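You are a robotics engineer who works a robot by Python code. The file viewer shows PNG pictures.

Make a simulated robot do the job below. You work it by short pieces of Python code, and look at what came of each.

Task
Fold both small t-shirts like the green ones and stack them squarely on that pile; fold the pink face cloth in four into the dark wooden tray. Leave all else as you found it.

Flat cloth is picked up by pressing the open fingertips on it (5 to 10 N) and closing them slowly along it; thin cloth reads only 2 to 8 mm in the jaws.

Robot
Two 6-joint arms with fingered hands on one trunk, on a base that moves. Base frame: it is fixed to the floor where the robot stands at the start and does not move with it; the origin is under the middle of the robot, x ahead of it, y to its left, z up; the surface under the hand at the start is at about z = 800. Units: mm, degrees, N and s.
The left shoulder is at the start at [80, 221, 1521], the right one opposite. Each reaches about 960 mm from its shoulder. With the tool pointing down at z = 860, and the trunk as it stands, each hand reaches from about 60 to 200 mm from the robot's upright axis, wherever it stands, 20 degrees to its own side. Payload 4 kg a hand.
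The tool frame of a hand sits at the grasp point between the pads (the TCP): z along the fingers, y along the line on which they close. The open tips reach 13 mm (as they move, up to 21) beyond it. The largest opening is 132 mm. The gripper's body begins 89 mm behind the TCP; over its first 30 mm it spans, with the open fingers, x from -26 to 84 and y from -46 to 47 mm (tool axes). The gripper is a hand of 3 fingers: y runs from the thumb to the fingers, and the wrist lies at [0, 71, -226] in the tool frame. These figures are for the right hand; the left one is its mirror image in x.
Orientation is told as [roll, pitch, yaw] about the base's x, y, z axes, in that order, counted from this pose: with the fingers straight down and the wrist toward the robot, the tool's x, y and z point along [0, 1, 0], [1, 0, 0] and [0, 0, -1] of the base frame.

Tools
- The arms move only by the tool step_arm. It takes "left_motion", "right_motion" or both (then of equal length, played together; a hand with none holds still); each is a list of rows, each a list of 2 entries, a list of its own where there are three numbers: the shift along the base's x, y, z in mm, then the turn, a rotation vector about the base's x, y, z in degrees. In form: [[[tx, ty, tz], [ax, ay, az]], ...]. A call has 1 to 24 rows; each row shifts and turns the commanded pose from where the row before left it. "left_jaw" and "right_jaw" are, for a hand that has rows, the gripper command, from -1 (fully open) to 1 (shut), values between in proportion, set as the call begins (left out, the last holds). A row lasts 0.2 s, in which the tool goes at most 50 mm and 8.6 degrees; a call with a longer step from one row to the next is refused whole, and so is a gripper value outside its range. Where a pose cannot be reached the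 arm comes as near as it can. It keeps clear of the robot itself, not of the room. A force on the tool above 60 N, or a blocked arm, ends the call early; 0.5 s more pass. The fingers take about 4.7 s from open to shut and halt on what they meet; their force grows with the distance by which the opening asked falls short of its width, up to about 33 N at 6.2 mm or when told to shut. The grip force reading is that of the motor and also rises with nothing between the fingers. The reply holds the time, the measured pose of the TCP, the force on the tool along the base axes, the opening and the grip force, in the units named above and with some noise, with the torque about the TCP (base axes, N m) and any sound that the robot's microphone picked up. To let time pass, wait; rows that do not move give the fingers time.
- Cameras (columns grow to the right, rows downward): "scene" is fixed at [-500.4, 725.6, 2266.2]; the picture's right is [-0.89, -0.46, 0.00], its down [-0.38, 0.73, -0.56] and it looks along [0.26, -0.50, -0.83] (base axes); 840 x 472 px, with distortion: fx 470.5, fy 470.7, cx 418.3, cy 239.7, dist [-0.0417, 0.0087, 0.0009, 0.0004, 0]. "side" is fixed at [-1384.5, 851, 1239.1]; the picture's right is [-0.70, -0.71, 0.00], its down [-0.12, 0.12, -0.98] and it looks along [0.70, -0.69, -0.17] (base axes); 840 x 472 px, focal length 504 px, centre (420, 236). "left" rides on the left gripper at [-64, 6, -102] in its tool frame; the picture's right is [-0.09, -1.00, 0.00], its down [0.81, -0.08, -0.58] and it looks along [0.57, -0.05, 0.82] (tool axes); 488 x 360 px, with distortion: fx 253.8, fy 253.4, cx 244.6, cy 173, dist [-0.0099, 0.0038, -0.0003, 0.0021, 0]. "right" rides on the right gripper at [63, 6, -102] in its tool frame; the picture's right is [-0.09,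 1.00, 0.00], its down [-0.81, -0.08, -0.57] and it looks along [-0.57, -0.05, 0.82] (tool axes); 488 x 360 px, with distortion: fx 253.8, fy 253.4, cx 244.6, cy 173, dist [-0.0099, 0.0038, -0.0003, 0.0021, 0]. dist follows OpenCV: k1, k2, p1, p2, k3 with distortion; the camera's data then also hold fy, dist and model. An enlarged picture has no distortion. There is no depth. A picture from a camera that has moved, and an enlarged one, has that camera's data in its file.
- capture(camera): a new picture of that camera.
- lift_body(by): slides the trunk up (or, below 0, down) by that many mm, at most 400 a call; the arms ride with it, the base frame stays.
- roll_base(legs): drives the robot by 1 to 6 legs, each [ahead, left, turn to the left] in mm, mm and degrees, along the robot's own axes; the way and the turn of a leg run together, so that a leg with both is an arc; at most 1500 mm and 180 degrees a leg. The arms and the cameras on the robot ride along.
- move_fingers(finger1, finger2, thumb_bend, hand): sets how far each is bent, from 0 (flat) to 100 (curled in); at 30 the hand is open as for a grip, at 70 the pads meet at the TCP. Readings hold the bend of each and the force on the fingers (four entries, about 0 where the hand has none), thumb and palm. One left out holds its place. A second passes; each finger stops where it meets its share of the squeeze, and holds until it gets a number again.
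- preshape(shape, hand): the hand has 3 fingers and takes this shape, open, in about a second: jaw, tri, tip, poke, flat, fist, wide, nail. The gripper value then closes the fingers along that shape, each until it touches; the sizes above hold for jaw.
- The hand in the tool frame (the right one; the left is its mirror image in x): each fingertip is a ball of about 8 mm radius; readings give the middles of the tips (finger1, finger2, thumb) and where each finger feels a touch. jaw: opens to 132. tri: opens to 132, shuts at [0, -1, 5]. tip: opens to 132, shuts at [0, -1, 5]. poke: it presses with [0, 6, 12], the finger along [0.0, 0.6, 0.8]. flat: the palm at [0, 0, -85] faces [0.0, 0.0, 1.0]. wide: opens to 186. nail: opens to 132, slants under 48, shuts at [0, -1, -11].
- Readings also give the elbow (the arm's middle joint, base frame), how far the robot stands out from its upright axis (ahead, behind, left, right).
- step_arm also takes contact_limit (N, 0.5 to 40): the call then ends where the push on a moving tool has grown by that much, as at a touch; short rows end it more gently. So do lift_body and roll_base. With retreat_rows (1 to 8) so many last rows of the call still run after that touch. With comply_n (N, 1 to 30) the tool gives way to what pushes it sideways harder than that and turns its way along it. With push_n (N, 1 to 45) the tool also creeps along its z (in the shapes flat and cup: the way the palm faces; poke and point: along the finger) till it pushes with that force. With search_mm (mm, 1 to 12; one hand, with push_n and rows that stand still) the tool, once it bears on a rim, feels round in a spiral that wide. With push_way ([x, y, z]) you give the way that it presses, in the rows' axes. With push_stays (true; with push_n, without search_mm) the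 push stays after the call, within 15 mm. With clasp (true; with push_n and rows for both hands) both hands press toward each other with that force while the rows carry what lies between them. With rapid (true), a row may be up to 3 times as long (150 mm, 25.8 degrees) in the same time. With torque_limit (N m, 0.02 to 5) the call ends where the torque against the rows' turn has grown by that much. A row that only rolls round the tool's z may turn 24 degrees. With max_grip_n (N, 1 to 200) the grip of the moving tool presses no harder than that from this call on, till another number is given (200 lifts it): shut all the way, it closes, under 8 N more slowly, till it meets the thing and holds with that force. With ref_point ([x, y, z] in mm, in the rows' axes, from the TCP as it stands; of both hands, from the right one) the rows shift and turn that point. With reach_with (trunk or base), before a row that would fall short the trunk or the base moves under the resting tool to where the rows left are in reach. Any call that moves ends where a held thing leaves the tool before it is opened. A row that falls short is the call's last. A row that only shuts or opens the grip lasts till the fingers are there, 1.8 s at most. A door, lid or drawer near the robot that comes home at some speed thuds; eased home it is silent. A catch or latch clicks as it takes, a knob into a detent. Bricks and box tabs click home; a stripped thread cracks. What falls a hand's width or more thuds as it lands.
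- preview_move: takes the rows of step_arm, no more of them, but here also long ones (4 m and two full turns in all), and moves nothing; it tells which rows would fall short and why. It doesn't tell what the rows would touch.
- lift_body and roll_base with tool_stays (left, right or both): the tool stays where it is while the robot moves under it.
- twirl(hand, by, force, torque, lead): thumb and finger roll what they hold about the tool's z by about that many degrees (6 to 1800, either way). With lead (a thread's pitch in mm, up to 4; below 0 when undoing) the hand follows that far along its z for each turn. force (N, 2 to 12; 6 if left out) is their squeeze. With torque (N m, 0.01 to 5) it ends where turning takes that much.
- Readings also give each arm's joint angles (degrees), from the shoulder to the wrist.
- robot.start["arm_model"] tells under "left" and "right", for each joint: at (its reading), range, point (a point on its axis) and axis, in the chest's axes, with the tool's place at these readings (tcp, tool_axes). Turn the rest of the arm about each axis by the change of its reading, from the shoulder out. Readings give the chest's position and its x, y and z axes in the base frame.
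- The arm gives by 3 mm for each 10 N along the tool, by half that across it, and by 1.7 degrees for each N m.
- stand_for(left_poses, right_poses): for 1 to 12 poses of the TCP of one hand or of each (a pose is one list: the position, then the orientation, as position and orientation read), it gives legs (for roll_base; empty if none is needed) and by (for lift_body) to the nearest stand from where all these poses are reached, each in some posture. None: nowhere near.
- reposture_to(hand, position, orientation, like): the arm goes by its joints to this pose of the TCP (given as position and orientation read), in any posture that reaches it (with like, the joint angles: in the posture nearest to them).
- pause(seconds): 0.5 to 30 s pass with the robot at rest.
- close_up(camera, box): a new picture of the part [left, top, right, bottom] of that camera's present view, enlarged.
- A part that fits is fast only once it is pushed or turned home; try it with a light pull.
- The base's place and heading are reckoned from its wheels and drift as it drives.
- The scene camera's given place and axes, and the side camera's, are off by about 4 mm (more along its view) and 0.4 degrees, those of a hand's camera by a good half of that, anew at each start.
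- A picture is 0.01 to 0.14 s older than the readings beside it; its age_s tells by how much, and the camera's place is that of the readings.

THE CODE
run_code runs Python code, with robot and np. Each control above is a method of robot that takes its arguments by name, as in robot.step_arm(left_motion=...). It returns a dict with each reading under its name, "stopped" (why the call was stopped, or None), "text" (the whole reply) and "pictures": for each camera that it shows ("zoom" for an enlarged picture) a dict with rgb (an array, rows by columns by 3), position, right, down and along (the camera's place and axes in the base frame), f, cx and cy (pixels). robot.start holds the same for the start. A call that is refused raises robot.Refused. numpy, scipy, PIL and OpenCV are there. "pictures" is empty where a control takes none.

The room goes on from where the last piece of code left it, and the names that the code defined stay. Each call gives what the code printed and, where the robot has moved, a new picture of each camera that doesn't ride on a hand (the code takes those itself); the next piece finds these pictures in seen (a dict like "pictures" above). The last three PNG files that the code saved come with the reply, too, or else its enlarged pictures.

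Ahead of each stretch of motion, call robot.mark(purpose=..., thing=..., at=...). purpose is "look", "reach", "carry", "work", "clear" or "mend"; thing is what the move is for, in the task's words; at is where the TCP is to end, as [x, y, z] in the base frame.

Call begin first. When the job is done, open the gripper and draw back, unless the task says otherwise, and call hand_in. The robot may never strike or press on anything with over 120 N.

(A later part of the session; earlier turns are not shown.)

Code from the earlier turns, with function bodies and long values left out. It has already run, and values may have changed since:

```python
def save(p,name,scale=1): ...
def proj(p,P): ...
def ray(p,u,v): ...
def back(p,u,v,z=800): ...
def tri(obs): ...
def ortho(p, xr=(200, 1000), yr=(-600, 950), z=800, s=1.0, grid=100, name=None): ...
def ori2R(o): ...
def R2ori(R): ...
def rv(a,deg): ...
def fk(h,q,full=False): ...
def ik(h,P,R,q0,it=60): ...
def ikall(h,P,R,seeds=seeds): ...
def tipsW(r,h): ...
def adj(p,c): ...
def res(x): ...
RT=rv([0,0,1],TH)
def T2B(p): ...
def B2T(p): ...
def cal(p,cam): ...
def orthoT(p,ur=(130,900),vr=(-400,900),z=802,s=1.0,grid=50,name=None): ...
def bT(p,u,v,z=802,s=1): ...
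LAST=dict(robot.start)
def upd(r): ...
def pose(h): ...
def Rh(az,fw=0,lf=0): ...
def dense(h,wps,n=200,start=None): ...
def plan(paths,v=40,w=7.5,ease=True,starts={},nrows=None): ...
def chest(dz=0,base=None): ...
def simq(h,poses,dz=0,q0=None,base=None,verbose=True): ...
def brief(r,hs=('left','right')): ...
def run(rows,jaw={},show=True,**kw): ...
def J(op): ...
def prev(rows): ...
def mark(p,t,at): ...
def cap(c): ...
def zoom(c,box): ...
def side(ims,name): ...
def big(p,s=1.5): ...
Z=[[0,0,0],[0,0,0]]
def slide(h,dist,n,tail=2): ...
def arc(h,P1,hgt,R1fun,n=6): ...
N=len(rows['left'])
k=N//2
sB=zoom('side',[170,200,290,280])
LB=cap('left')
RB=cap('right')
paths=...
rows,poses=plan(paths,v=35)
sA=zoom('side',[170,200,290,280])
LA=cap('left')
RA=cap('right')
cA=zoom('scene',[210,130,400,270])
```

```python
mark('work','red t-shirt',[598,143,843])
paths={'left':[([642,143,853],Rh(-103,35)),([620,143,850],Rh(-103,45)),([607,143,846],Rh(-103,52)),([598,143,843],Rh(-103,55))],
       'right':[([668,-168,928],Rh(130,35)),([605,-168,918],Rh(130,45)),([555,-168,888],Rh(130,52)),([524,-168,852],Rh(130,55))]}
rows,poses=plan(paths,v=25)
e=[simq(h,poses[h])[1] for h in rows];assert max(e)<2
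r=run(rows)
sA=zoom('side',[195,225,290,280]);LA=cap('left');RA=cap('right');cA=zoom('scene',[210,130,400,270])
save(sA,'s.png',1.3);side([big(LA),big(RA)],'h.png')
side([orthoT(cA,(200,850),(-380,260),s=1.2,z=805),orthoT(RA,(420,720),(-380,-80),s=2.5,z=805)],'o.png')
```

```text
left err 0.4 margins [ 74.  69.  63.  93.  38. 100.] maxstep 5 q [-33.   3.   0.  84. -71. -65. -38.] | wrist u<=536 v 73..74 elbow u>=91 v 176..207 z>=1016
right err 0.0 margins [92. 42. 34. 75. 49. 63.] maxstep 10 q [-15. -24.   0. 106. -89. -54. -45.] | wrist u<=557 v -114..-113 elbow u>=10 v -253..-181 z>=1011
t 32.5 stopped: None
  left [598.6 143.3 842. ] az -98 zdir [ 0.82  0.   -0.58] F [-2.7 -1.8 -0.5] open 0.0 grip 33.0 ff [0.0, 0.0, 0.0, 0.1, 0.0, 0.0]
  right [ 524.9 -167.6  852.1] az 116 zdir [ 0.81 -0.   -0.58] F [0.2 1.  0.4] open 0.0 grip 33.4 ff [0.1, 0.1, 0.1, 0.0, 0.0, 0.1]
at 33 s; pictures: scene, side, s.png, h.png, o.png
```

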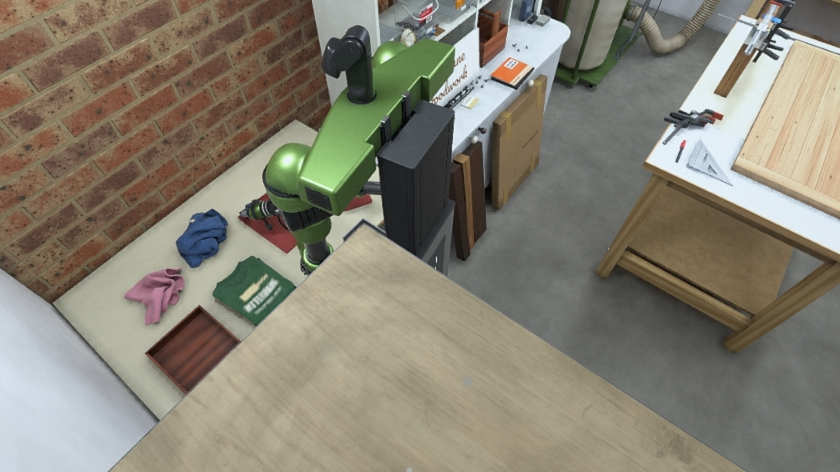

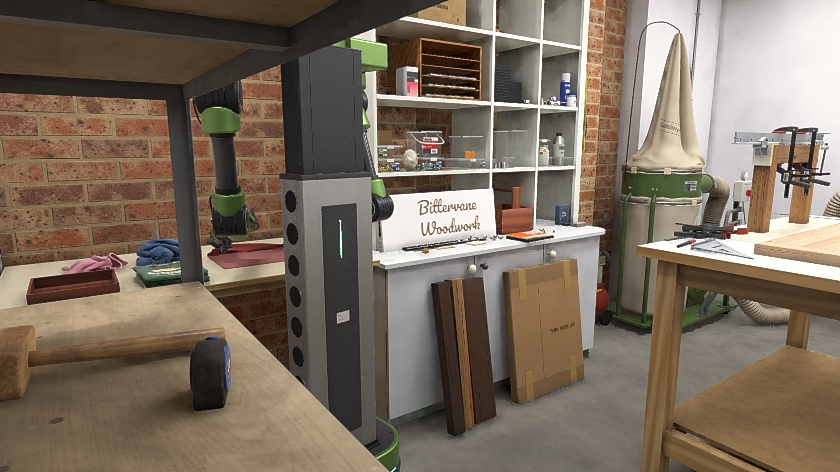

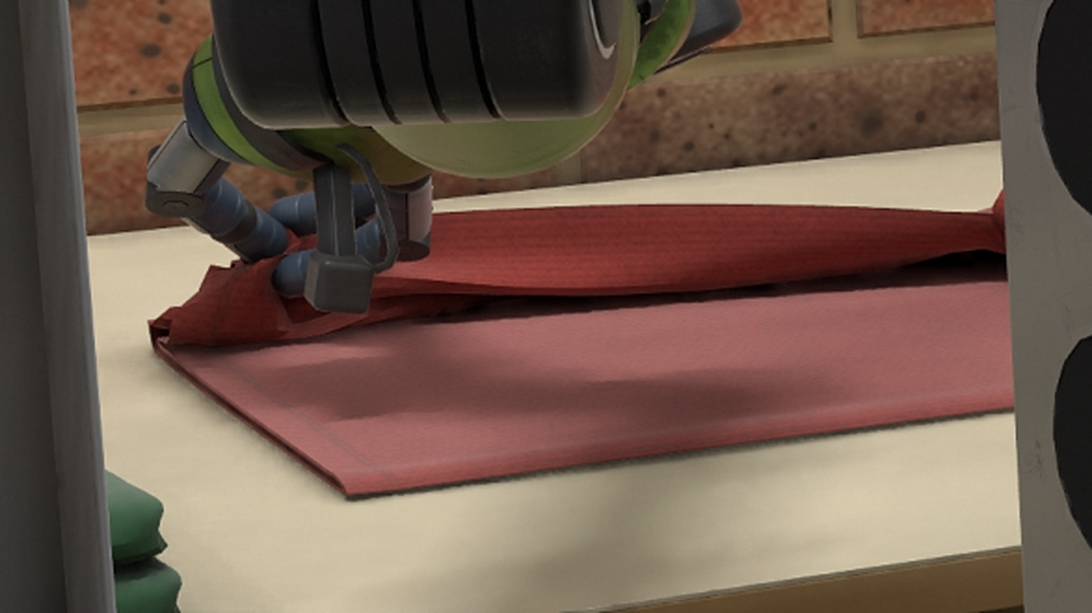

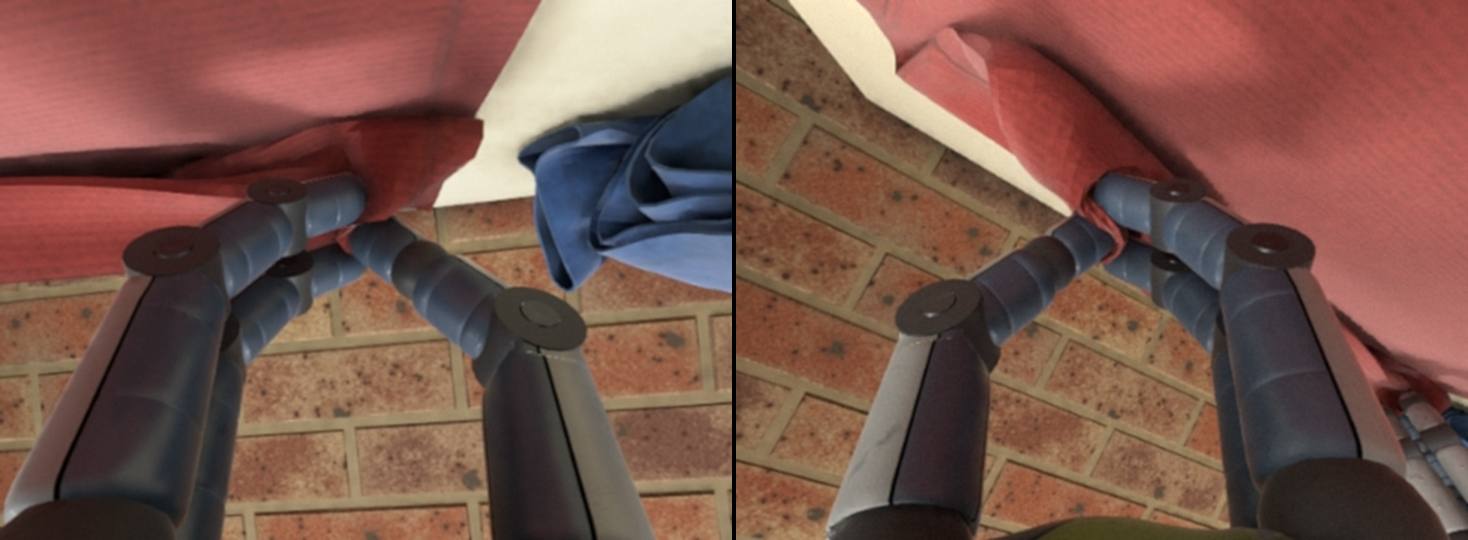

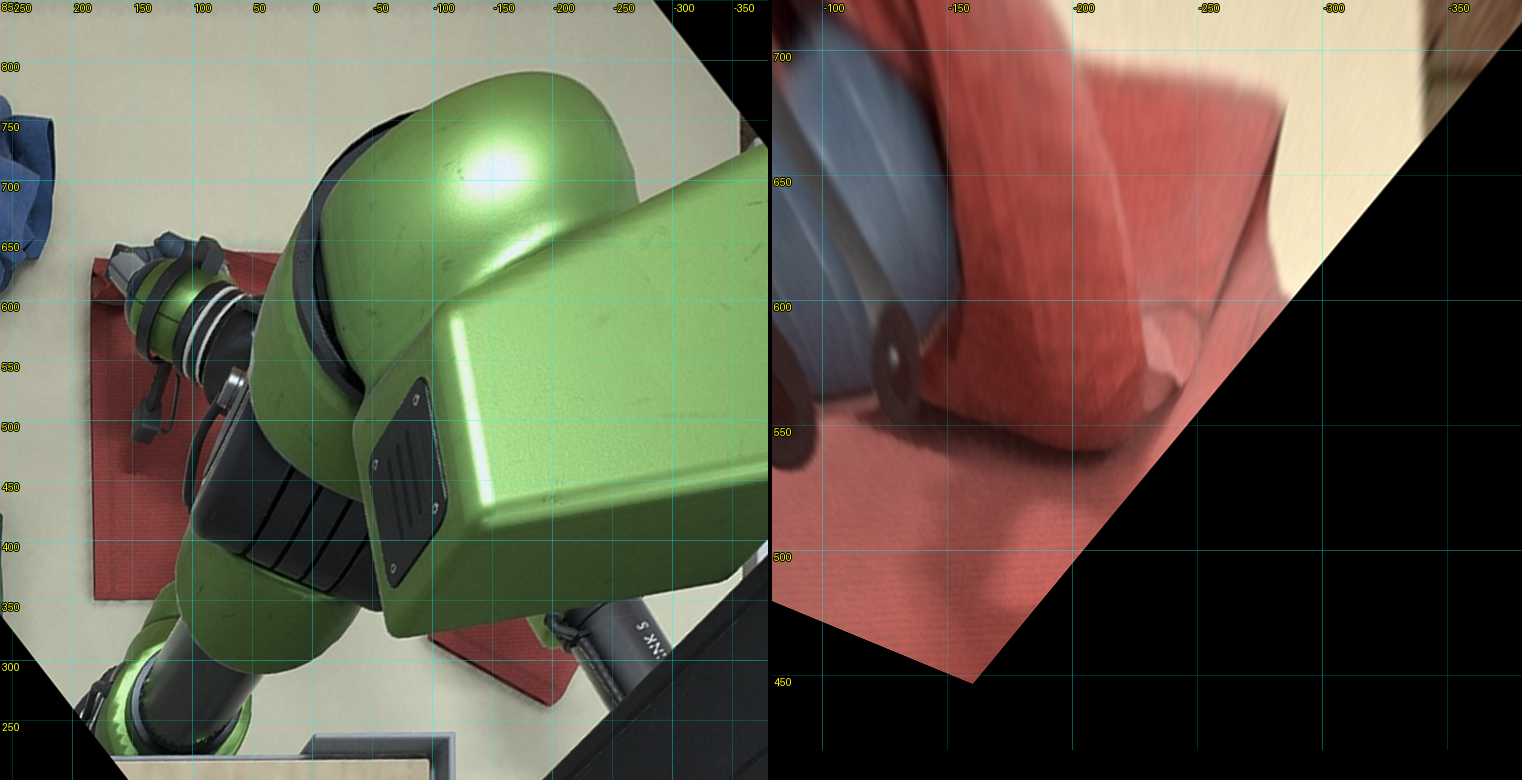

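```python
rows,poses=plan({'left':[([586,143,843],Rh(-103,55))],'right':[([483,-168,846],Rh(130,58))]},v=15)
e=[simq(h,poses[h])[1] for h in rows];assert max(e)<2
r=run(rows)
sA=zoom('side',[195,225,290,280]);LA=cap('left');RA=cap('right');cA=zoom('scene',[210,130,400,270])
save(sA,'s.png',1.3);side([big(LA),big(RA)],'h.png')
side([orthoT(cA,(200,850),(-380,260),s=1.2,z=805),orthoT(RA,(420,720),(-380,-80),s=2.5,z=805)],'o.png')
```

```text
left err 0.0 margins [ 73.  67.  62.  93.  49. 134.] maxstep 1 q [-34.   1.   0.  85. -71. -66. -38.] | wrist u<=403 v 73..74 elbow u>=81 v 207..210 z>=1015
right err 0.3 margins [ 86.  37.  41.  70.  55. 128.] maxstep 3 q [-21. -29.   0. 106. -94. -60. -36.] | wrist u<=306 v -114..-113 elbow u>=-11 v -279..-256 z>=1030
t 33.9 stopped: None
  left [586.  142.3 843.9] az -98 zdir [ 0.82 -0.   -0.57] F [-3.  -2.1 -0.7] open 0.0 grip 32.8 ff [0.0, 0.0, 0.1, 0.0, 0.0, 0.0]
  right [ 482.8 -168.1  845.7] az 114 zdir [ 0.85  0.   -0.53] F [1.2 1.1 0. ] open 0.0 grip 33.1 ff [0.0, 0.0, 0.1, 0.0, 0.0, 0.0]
at 34 s; pictures: scene, side, s.png, h.png, o.png
```

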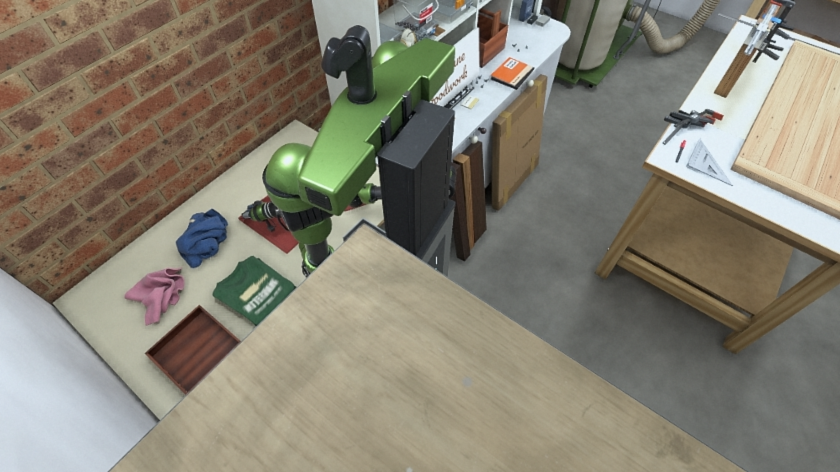

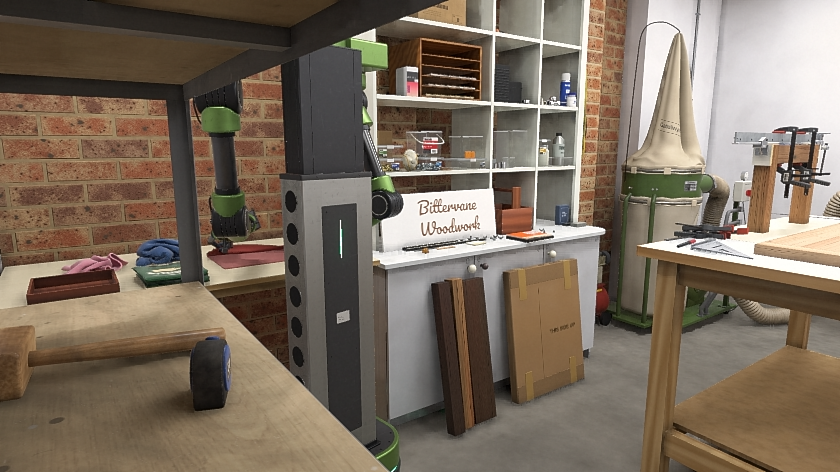

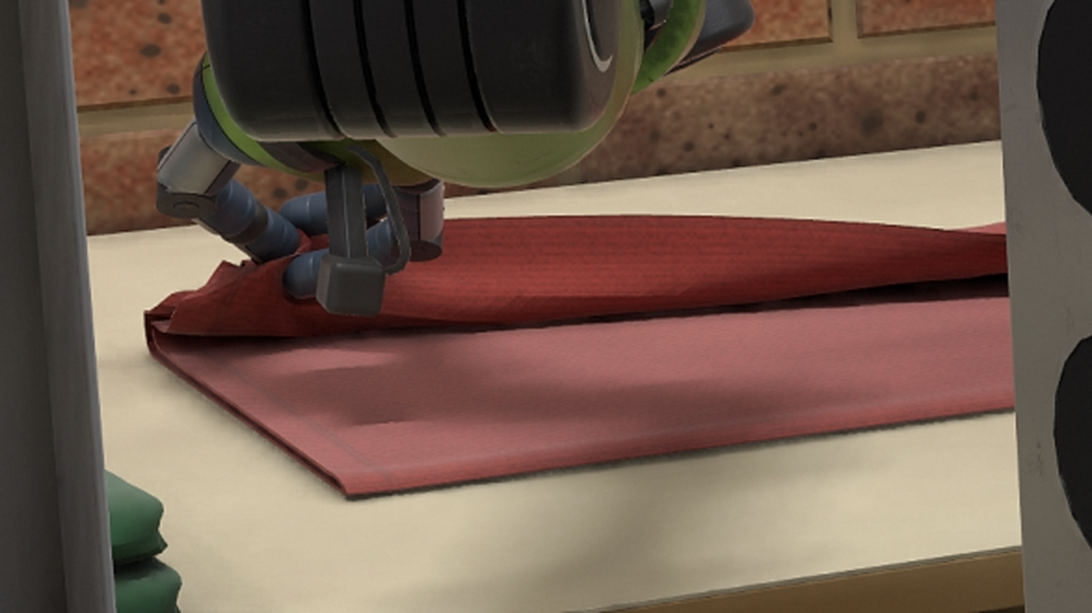

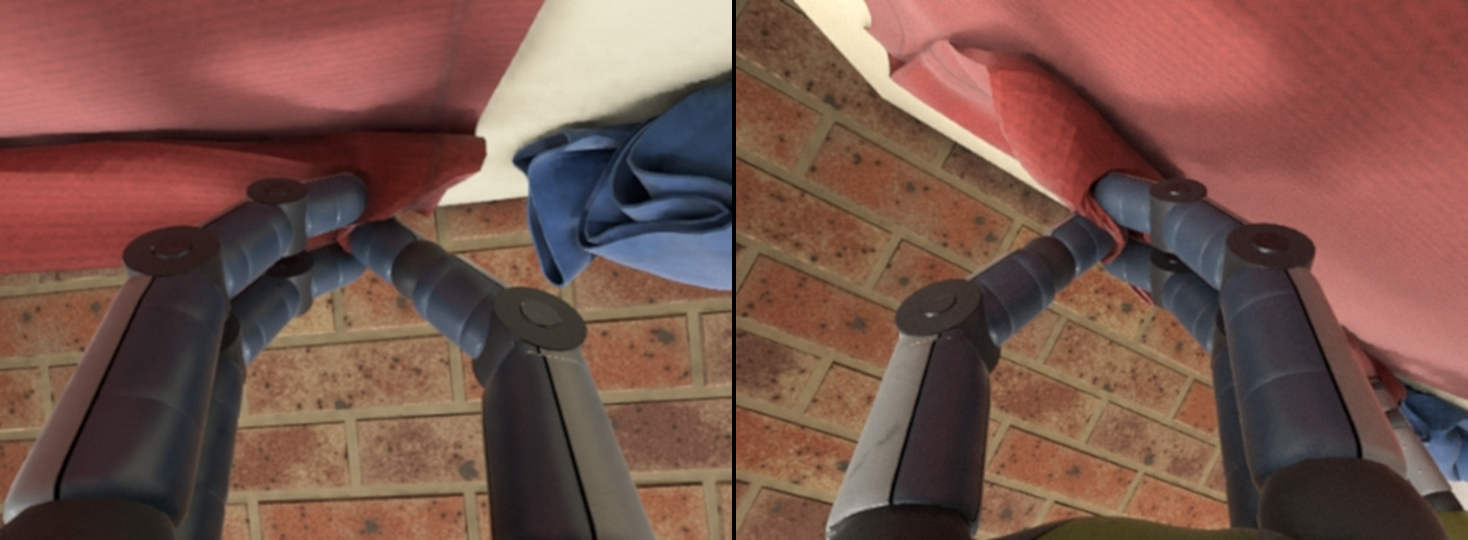

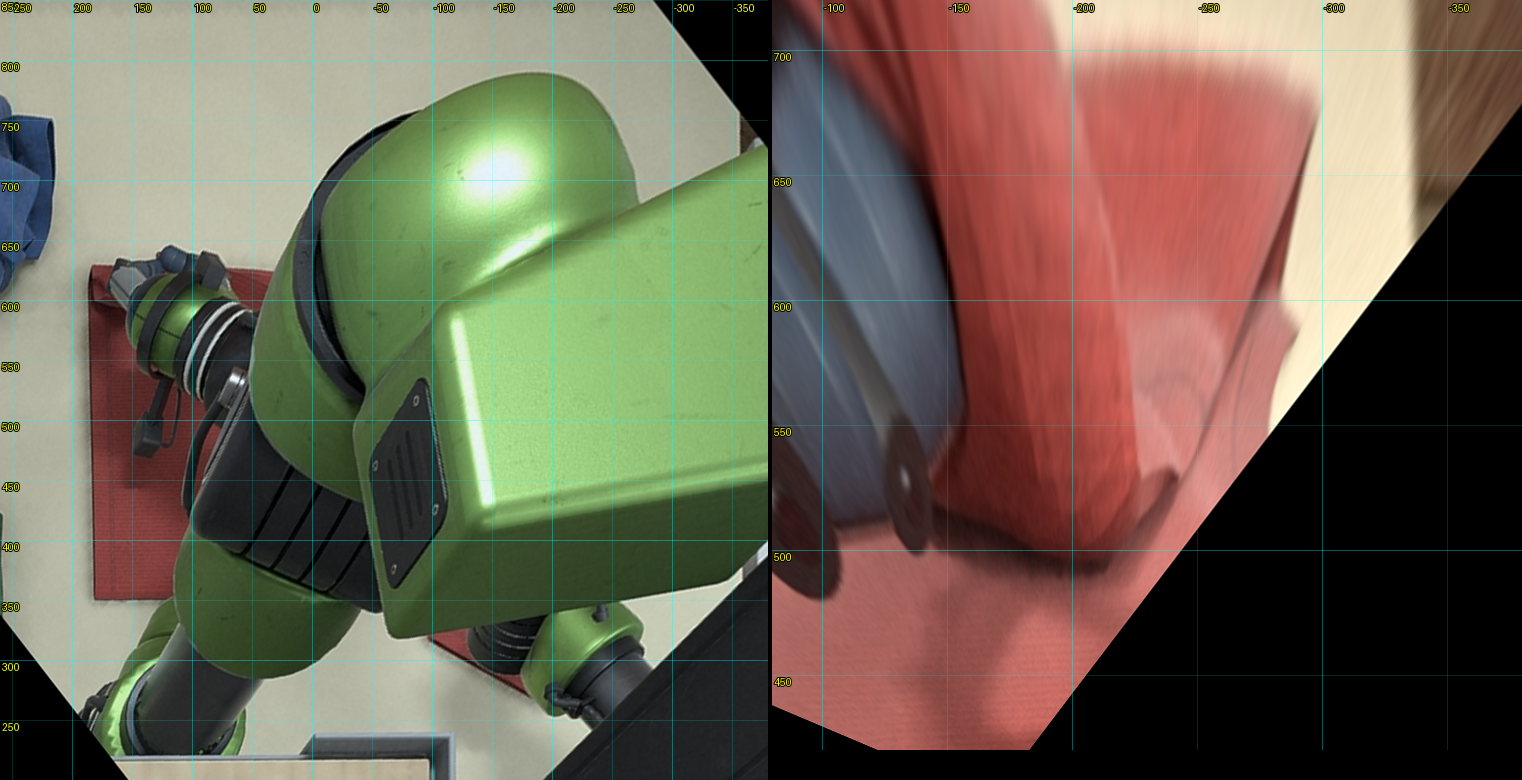

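```python
mark('clear','red t-shirt',[520,143,915])
r=run({'left':[Z]*4,'right':[Z]*4},jaw={'left':J(40),'right':J(40)},show=False)
rows,poses=plan({'left':[([560,143,852],Rh(-103,55)),([500,150,920],Rh(-103,35))],'right':[([450,-168,856],Rh(130,58)),([390,-168,925],Rh(130,35))]},v=30)
e=[simq(h,poses[h])[1] for h in rows];assert max(e)<2
r=run(rows)
sA=zoom('side',[195,225,290,280]);LA=cap('left');RA=cap('right');cA=zoom('scene',[210,130,400,270])
save(sA,'s.png',1.3);side([big(LA),big(RA)],'h.png')
side([orthoT(LA,(400,720),(-80,220),s=2.3,z=806),orthoT(RA,(400,720),(-360,-20),s=2.3,z=806)],'o.png')
```

```text
left err 0.5 margins [71. 62. 34. 94. 27. 98.] maxstep 10 q [-35.  -3.   0. 113. -53. -88. -74.] | wrist u<=382 v 73..81 elbow u>=47 v 214..225 z>=1012
right err 0.3 margins [76. 28. 10. 71. 38. 95.] maxstep 12 q [-30. -38.   0. 137. -64. -77. -77.] | wrist u<=254 v -114..-113 elbow u>=-40 v -337..-290 z>=1045
t 37.7 stopped: None
  left [500.2 149.3 920.4] az -101 zdir [ 0.57 -0.   -0.82] F [-2.1 -0.3 -0.6] open 41.2 grip 0.1 ff [0.1, 0.0, 0.0, 0.0, 0.1, 0.1]
  right [ 389.4 -168.3  925.3] az 125 zdir [ 0.57 -0.   -0.82] F [0.3 0.6 0. ] open 40.9 grip 0.1 ff [0.0, 0.0, 0.0, 0.0, 0.0, 0.1]
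at 38 s; pictures: scene, side, s.png, h.png, o.png
```

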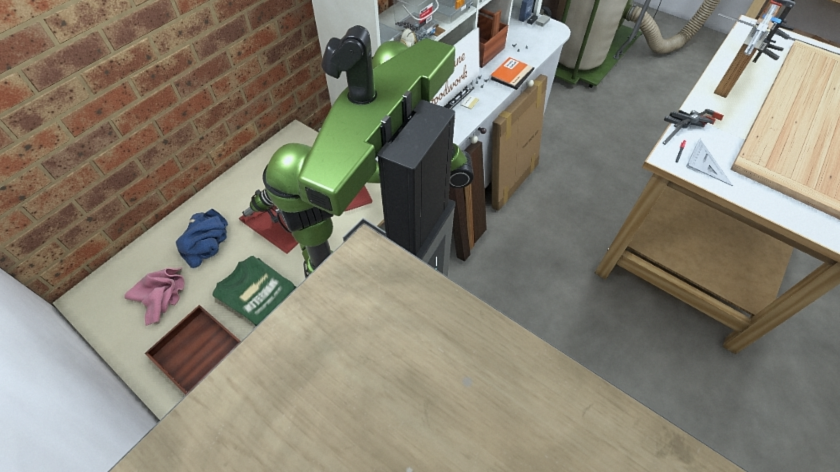

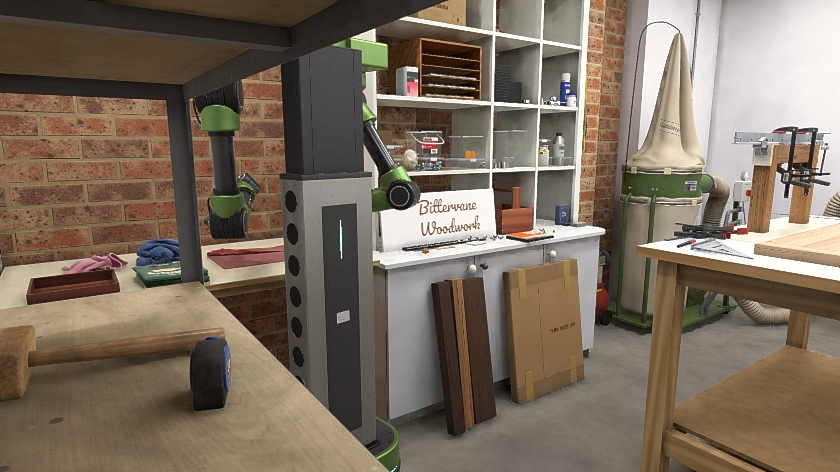

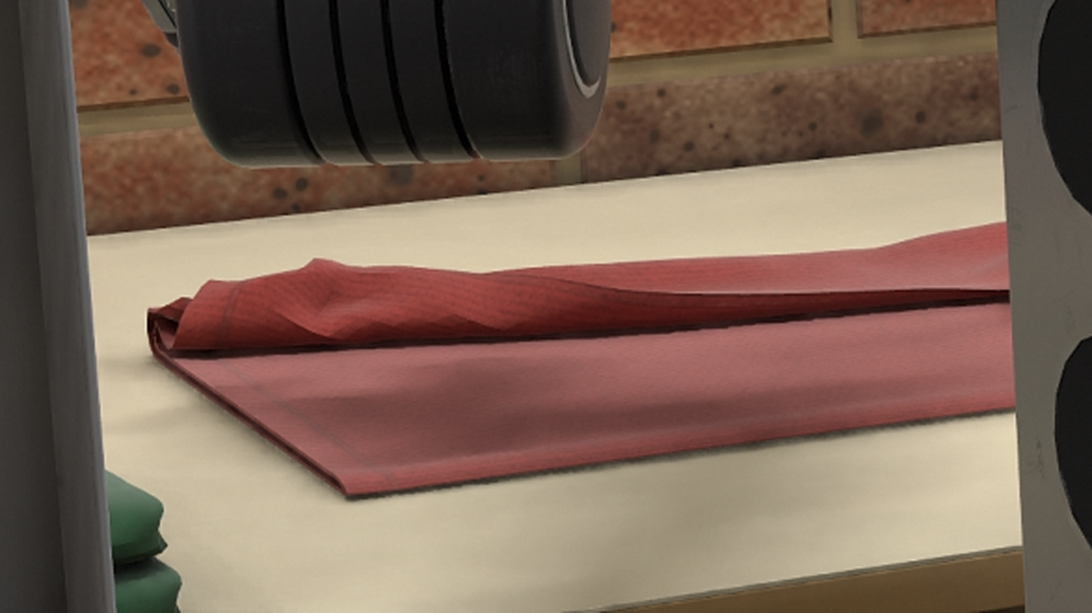

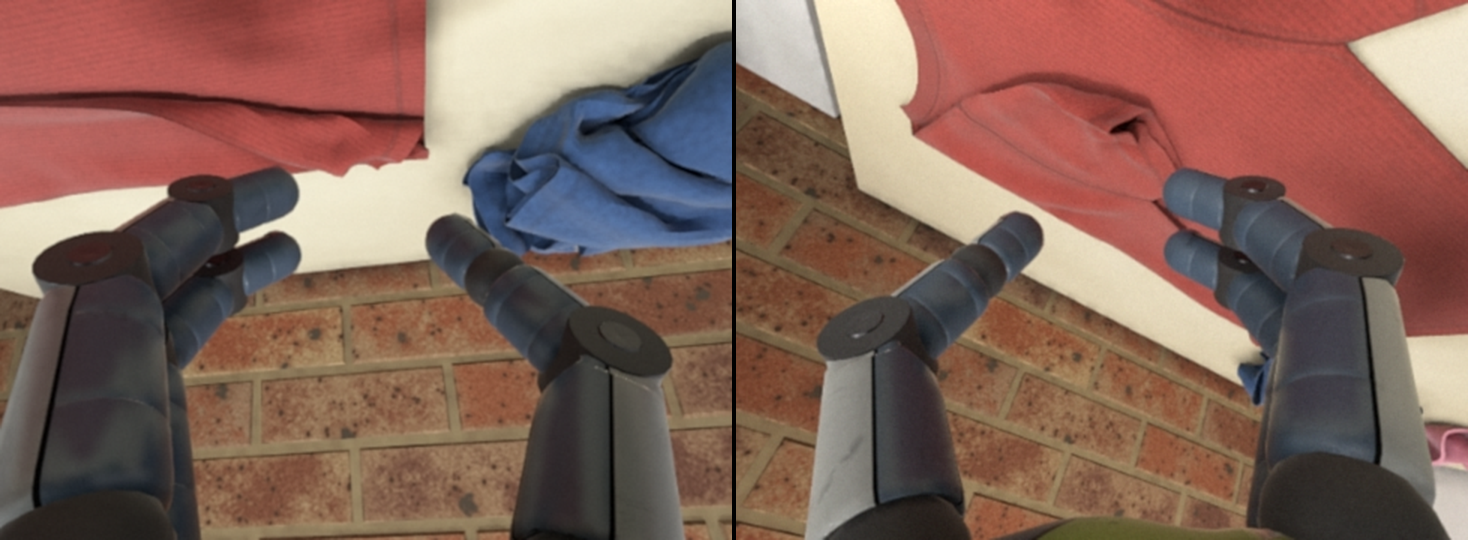

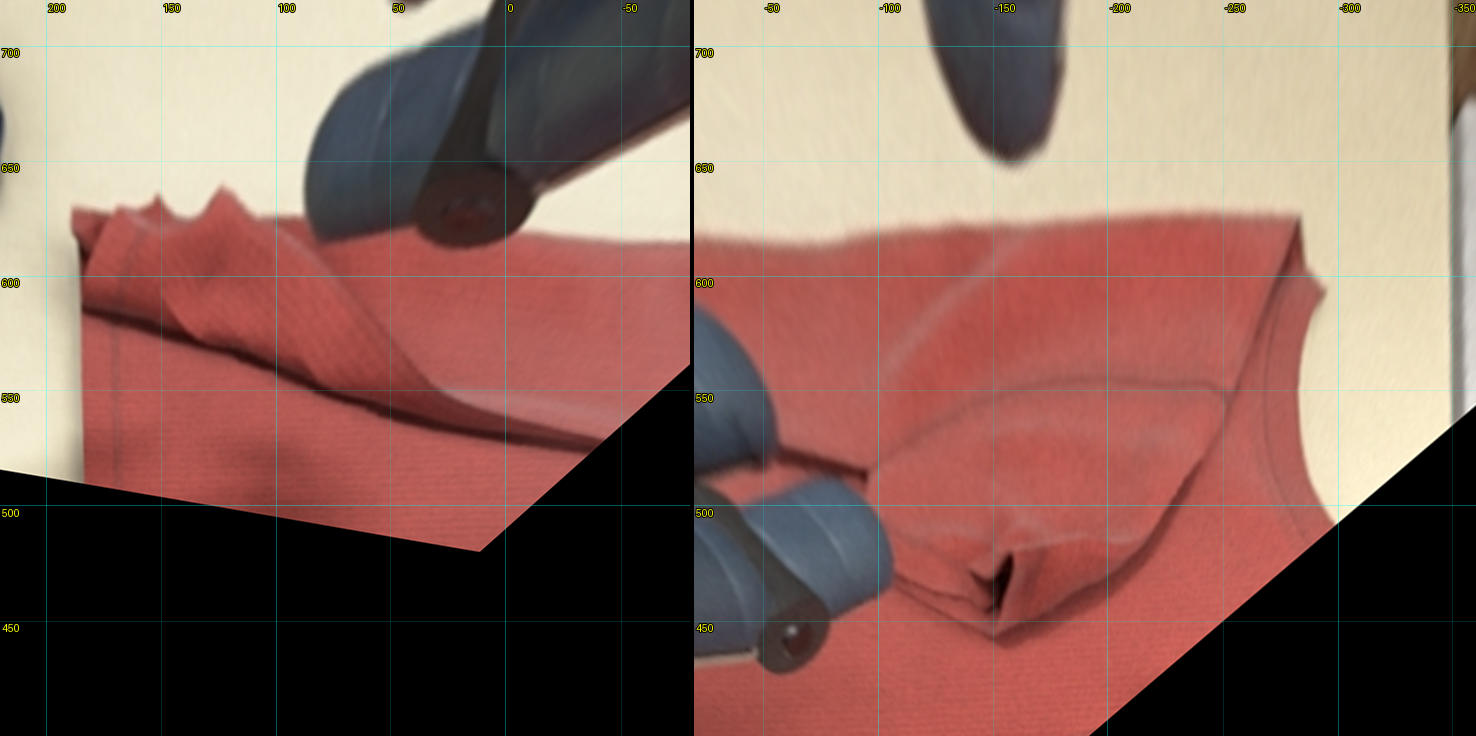

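```python
def feas(h,poses,cz,q0=None):
    c,C=chest(cz-LAST['chest position'][2])
    P,R=poses[0]
    sols=ikall(h,C.T@(T2B(P)-c),C.T@RT@R,[[0,20,0,80,a,-70,b] for a in(-50,50) for b in(-100,100)]) if q0 is None else [(np.array(q0,float),0)]
    best=None
    for q,_ in sols:
        if q[5]>0: continue
        mm=999;ok=True
        for P,R in poses:
            q,e,m=ik(h,C.T@(T2B(P)-c),C.T@RT@R,q)
            m[2]=min(q[3]-24,147-q[3])
            if e>1.5: ok=False;break
            mm=min(mm,m.min())
        if ok and(best is None or mm>best):best=mm
    return best
for h,az,u0,u1,v in[('left',-90,360,488,148),('left',-100,360,488,148),('left',90,360,488,148),('left',105,360,488,148),('right',165,290,590,-190),('right',150,290,590,-190),('right',-119,290,590,-170)]:
    for th in(0,20,35,50):
        s=''
        for cz in(1390,1420,1450,1480,1520,1560):
            ps=[([u0+(u1-u0)*(1-np.cos(np.pi*t))/2,v,816+30*t+(u1-u0)*.33*np.sin(np.pi*t)],Rh(az,-th*t)) for t in np.linspace(0,1,6)]
            b=feas(h,ps,cz);s+=' %5s'%('-' if b is None else int(b))
        print(h,az,th,s)
```

```text
left -90 0      -     0     3     7    12    18
left -90 20      -     -     -     3    -2     -
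left -90 35      -     -     -     -     -     -
left -90 50      -     -     -     -     -     -
left -100 0      2     5     9    13    18    24
left -100 20      -     1     4     8    10     -
left -100 35      -     -    -6     -     -     -
left -100 50      -     -     -     -     -     -
left 90 0     11    14    18    22    27    32
left 90 20      4     7    11    15    14     -
left 90 35      0     3     0     -     -     -
left 90 50      -     -     -     -     -     -
left 105 0     19    23    27    31    37    38
left 105 20     12    15    19    23    24     5
left 105 35      7    11    14     1     -     -
left 105 50      -     -     -     -     -     -
right 165 0      6    11    12    14    16    18
right 165 20      7     8     9    10    11    13
right 165 35      5     6     7     8     6     -
right 165 50      4     3     -     -     -     -
right 150 0      7    12    17    22    28    33
right 150 20      8    13    18    23    28    19
right 150 35      8    13    17    18    -5     -
right 150 50      2   -11     -     -     -     -
right -119 0      9    14    19    24    31    35
right -119 20      6    10    15    19    21     0
right -119 35      1     5     9    -8     -     -
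right -119 50      -     -     -     -     -     -
at 38 s; pictures: none, as the robot has not moved
```

```python
st0={h:(pose(h)[0]+[0,0,61],pose(h)[1]) for h in('left','right')}
pA={'left':[([600,138,900],Rh(-95,20)),([634,135,850],Rh(-90,14)),([633,135,832],Rh(-90,14))],'right':[([335,-180,930],Rh(142,12)),([310,-184,895],Rh(150,2)),([305,-185,885],Rh(150))]}
rowsA,posesA=plan(pA,starts=st0,v=35)
e=[simq(h,posesA[h],dz=61)[1] for h in rowsA];assert max(e)<2
r=upd(robot.lift_body(by=61))
mark('reach','red t-shirt',[633,135,832])
rowsA,posesA=plan(pA,v=35)
r=run(rowsA,jaw={'right':J(32)})
LA=cap('left');sA=zoom('side',[195,225,290,280])
side([big(LA),sA],'h.png')
```

```text
left err 0.2 margins [ 73.  66.  38. 112.  25.  97.] maxstep 16 q [-27.  34.   0.  44. -42. -82. -60.] | wrist u<=579 v 64..78 elbow u>=74 v 159..213 z>=1075
right err 0.2 margins [ 78.  27.   9. 103.  39.  50.] maxstep 9 q [ -13.  -38.    0.  131.  -33.  -70. -122.] | wrist u<=243 v -149..-118 elbow u>=-73 v -333..-284 z>=1130
t 40.9 stopped: None
  left [633.1 134.2 832.9] az -90 zdir [ 0.24  0.   -0.97] F [-0.1 -0.3  0.6] open 41.2 grip 0.1 ff [0.2, 0.0, 0.0, 0.1, 0.0, 0.0]
  right [ 304.5 -184.6  886. ] az 150 zdir [-0.    0.01 -1.  ] F [0.9 0.5 0. ] open 32.2 grip 0.1 ff [0.0, 0.0, 0.0, 0.0, 0.0, 0.0]
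at 41 s; pictures: scene, side, h.png
```

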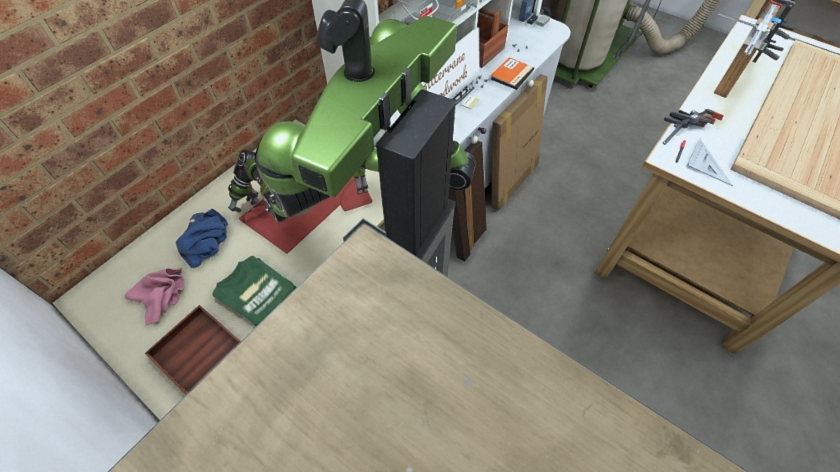

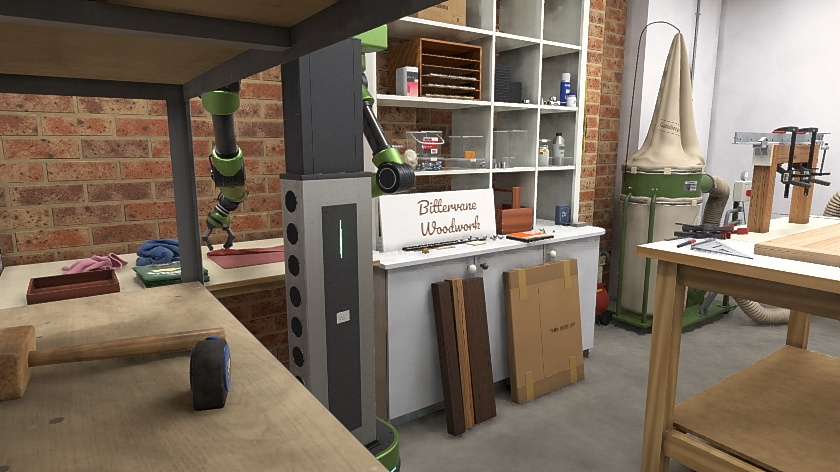

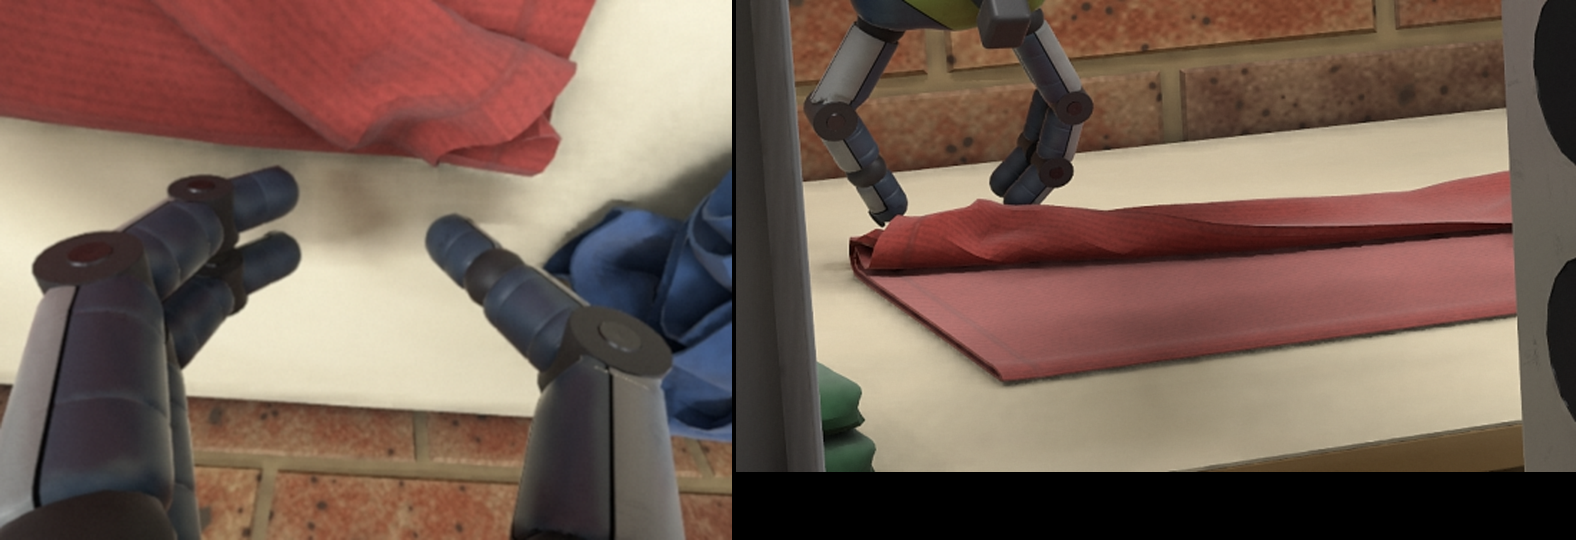

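```python
def T3(*obs):
    X,e=tri([(p,(u+.5)/s-.5,(v+.5)/s-.5) for p,u,v,s in obs]);return B2T(X).round(1),[x.tolist() for x in e]
print('peak',T3((LA,358,148,1.5),(sA,980-736,200,1)))
print('tip',T3((LA,437,163,1.5),(sA,903-736,215,1)))
print('hem ear',T3((LA,505,140,1.5),(sA,890-736,222,1)))
print('crease',T3((LA,543,174,1.5),(sA,851-736,237,1)))
print('z bend',T3((LA,575,65,1.5),(sA,875-736,268,1)))
print(B2T(tipsW(LAST,'left').T).T.round(1))
```

```text
peak (array([601.7, 129.2, 831.2]), [[-0.9, -0.3], [-1.0, 0.2]])
tip (array([611.6, 157.2, 823.9]), [[9.3, 5.9], [10.1, 3.7]])
hem ear (array([599.6, 169.3, 825.3]), [[1.8, 1.4], [1.7, 1.2]])
crease (array([612.3, 185.9, 818.8]), [[-1.5, -1.3], [-1.9, -0.8]])
z bend (array([583.5, 183.3, 809.3]), [[-4.4, -3.1], [-4.6, -1.8]])
[[623.1 105.5 825.6]
 [646.  106.  831. ]
 [634.  163.4 829.2]]
at 41 s; pictures: none, as the robot has not moved
```

```python
mark('work','red t-shirt',[535,137,826])
rows,poses=plan({'left':[([622,136,829],Rh(-90,10)),([580,137,827],Rh(-90,8)),([535,137,825],Rh(-90,8))]},v=12)
e=[simq(h,poses[h])[1] for h in rows];assert max(e)<2
r=run(rows,jaw={'left':J(20)})
LA=cap('left');sA=zoom('side',[195,225,290,280])
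side([big(LA),sA],'h.png')
```

```text
left err 0.4 margins [ 78.  84.  42. 122.  21. 104.] maxstep 4 q [-29.  18.   0.  68. -40. -94. -68.] | wrist u<=580 v 64..66 elbow u>=183 v 159..178 z>=1106
t 42.5 stopped: stopped in row 6 (left hand): the held thing left the tool; the commanded pose is now the measured one
  left [578.6 137.5 827. ] az -90 zdir [ 0.15 -0.   -0.99] F [-1.1  0.   1. ] open 19.5 grip 0.1 ff [0.0, 0.0, 0.0, 0.1, 0.0, 0.0]
  ! stopped in row 6 (left hand): the held thing left the tool; the commanded pose is now the measured one
at 43 s; pictures: scene, side, h.png
```

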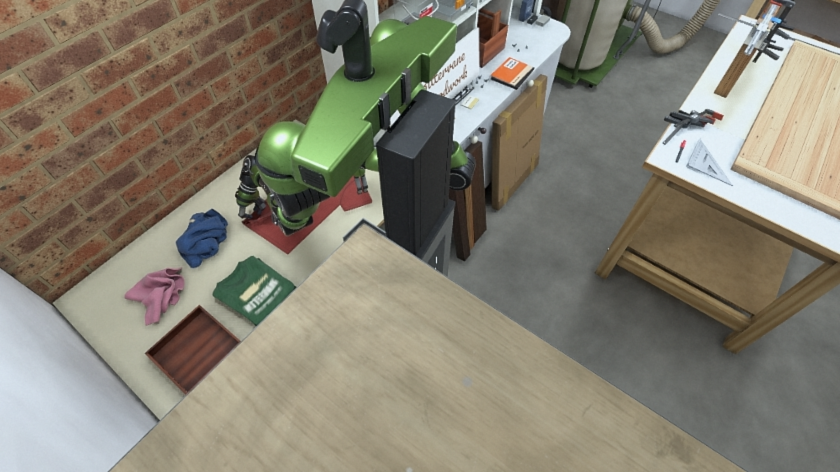

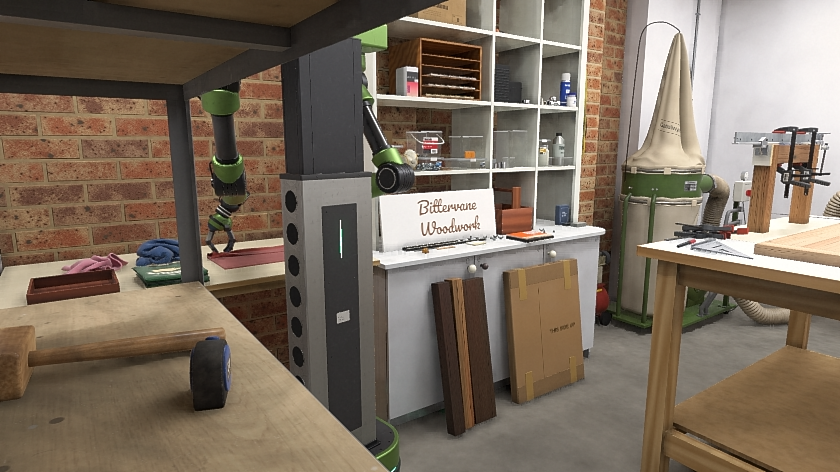

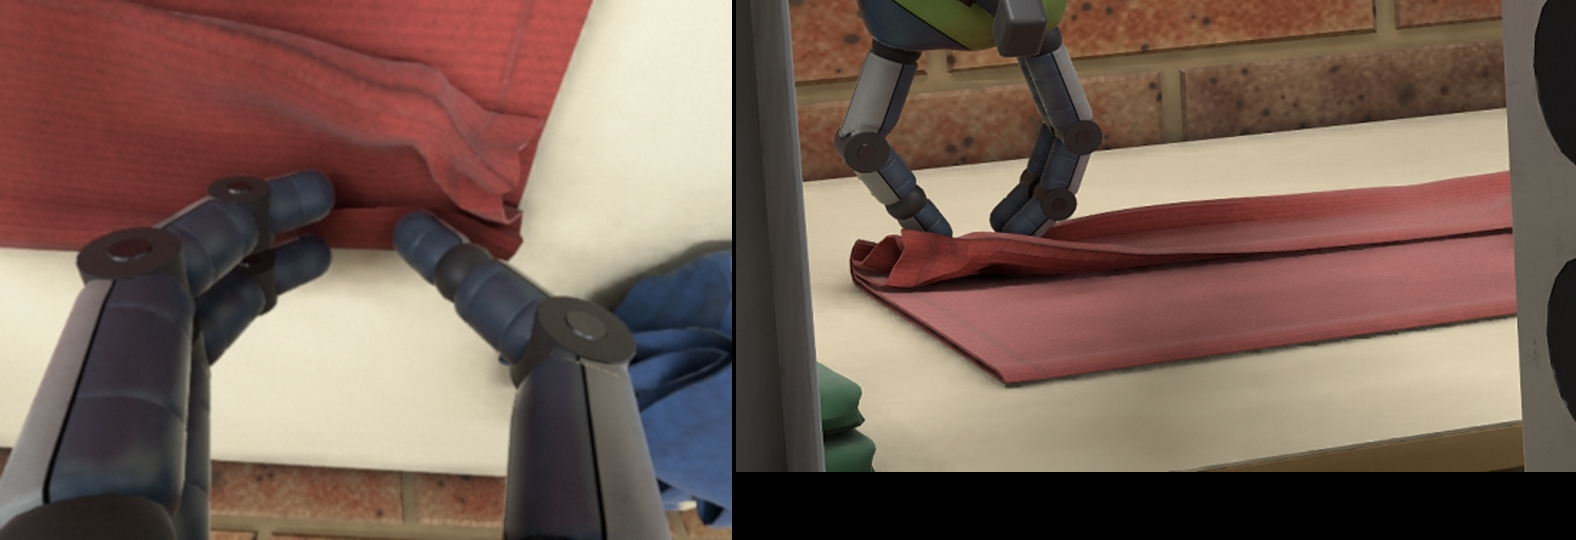

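```python
print('crease',T3((LA,518,256,1.5),(sA,851-736,242,1)))
print('corner',T3((LA,503,219,1.5),(sA,903-736,229,1)))
print('z bend',T3((LA,545,120,1.5),(sA,890-736,286,1)))
print(B2T(tipsW(LAST,'left').T).T.round(1))
RA=cap('right');cA=zoom('scene',[210,130,400,270])
side([orthoT(cA,(200,850),(-380,260),s=1.2,z=805),orthoT(LA,(480,680),(20,220),s=3,z=814)],'o.png')
side([big(RA),orthoT(RA,(200,500),(-360,-20),s=2,z=803)],'h.png')
```

```text
crease (array([585.4, 190.8, 821.4]), [[-0.3, -0.3], [-0.6, -0.0]])
corner (array([562.8, 173.9, 830.4]), [[-3.9, -3.1], [-4.3, -2.1]])
z bend (array([542.5, 185.2, 808.4]), [[-3.2, -2.1], [-3.7, -1.3]])
[[567.9 119.3 819.6]
 [591.5 119.8 823.9]
 [579.7 156.8 823.2]]
at 43 s; pictures: o.png, h.png
```

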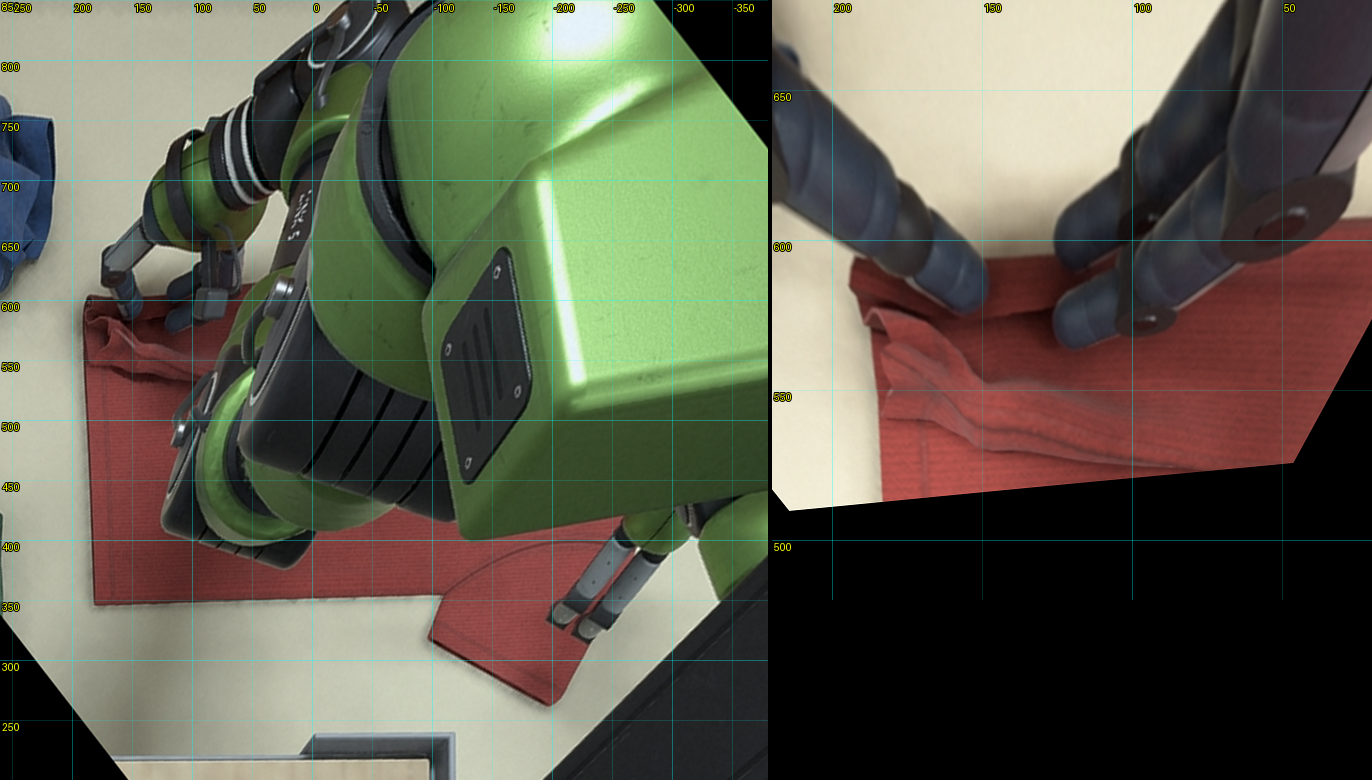

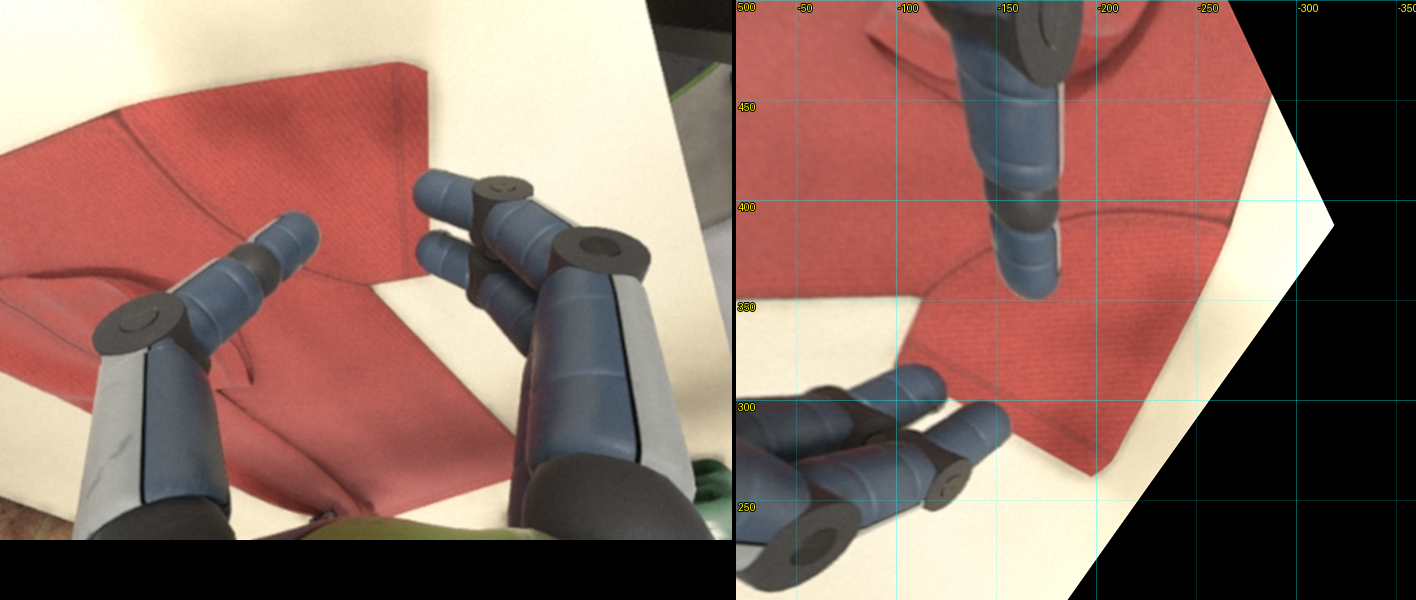

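```python
save(zoom('side',[200,240,250,270]),'s.png',1.3)
save(zoom('scene',[230,195,290,240]),'c.png',1.3)
```

```text
at 43 s; pictures: s.png, c.png
```

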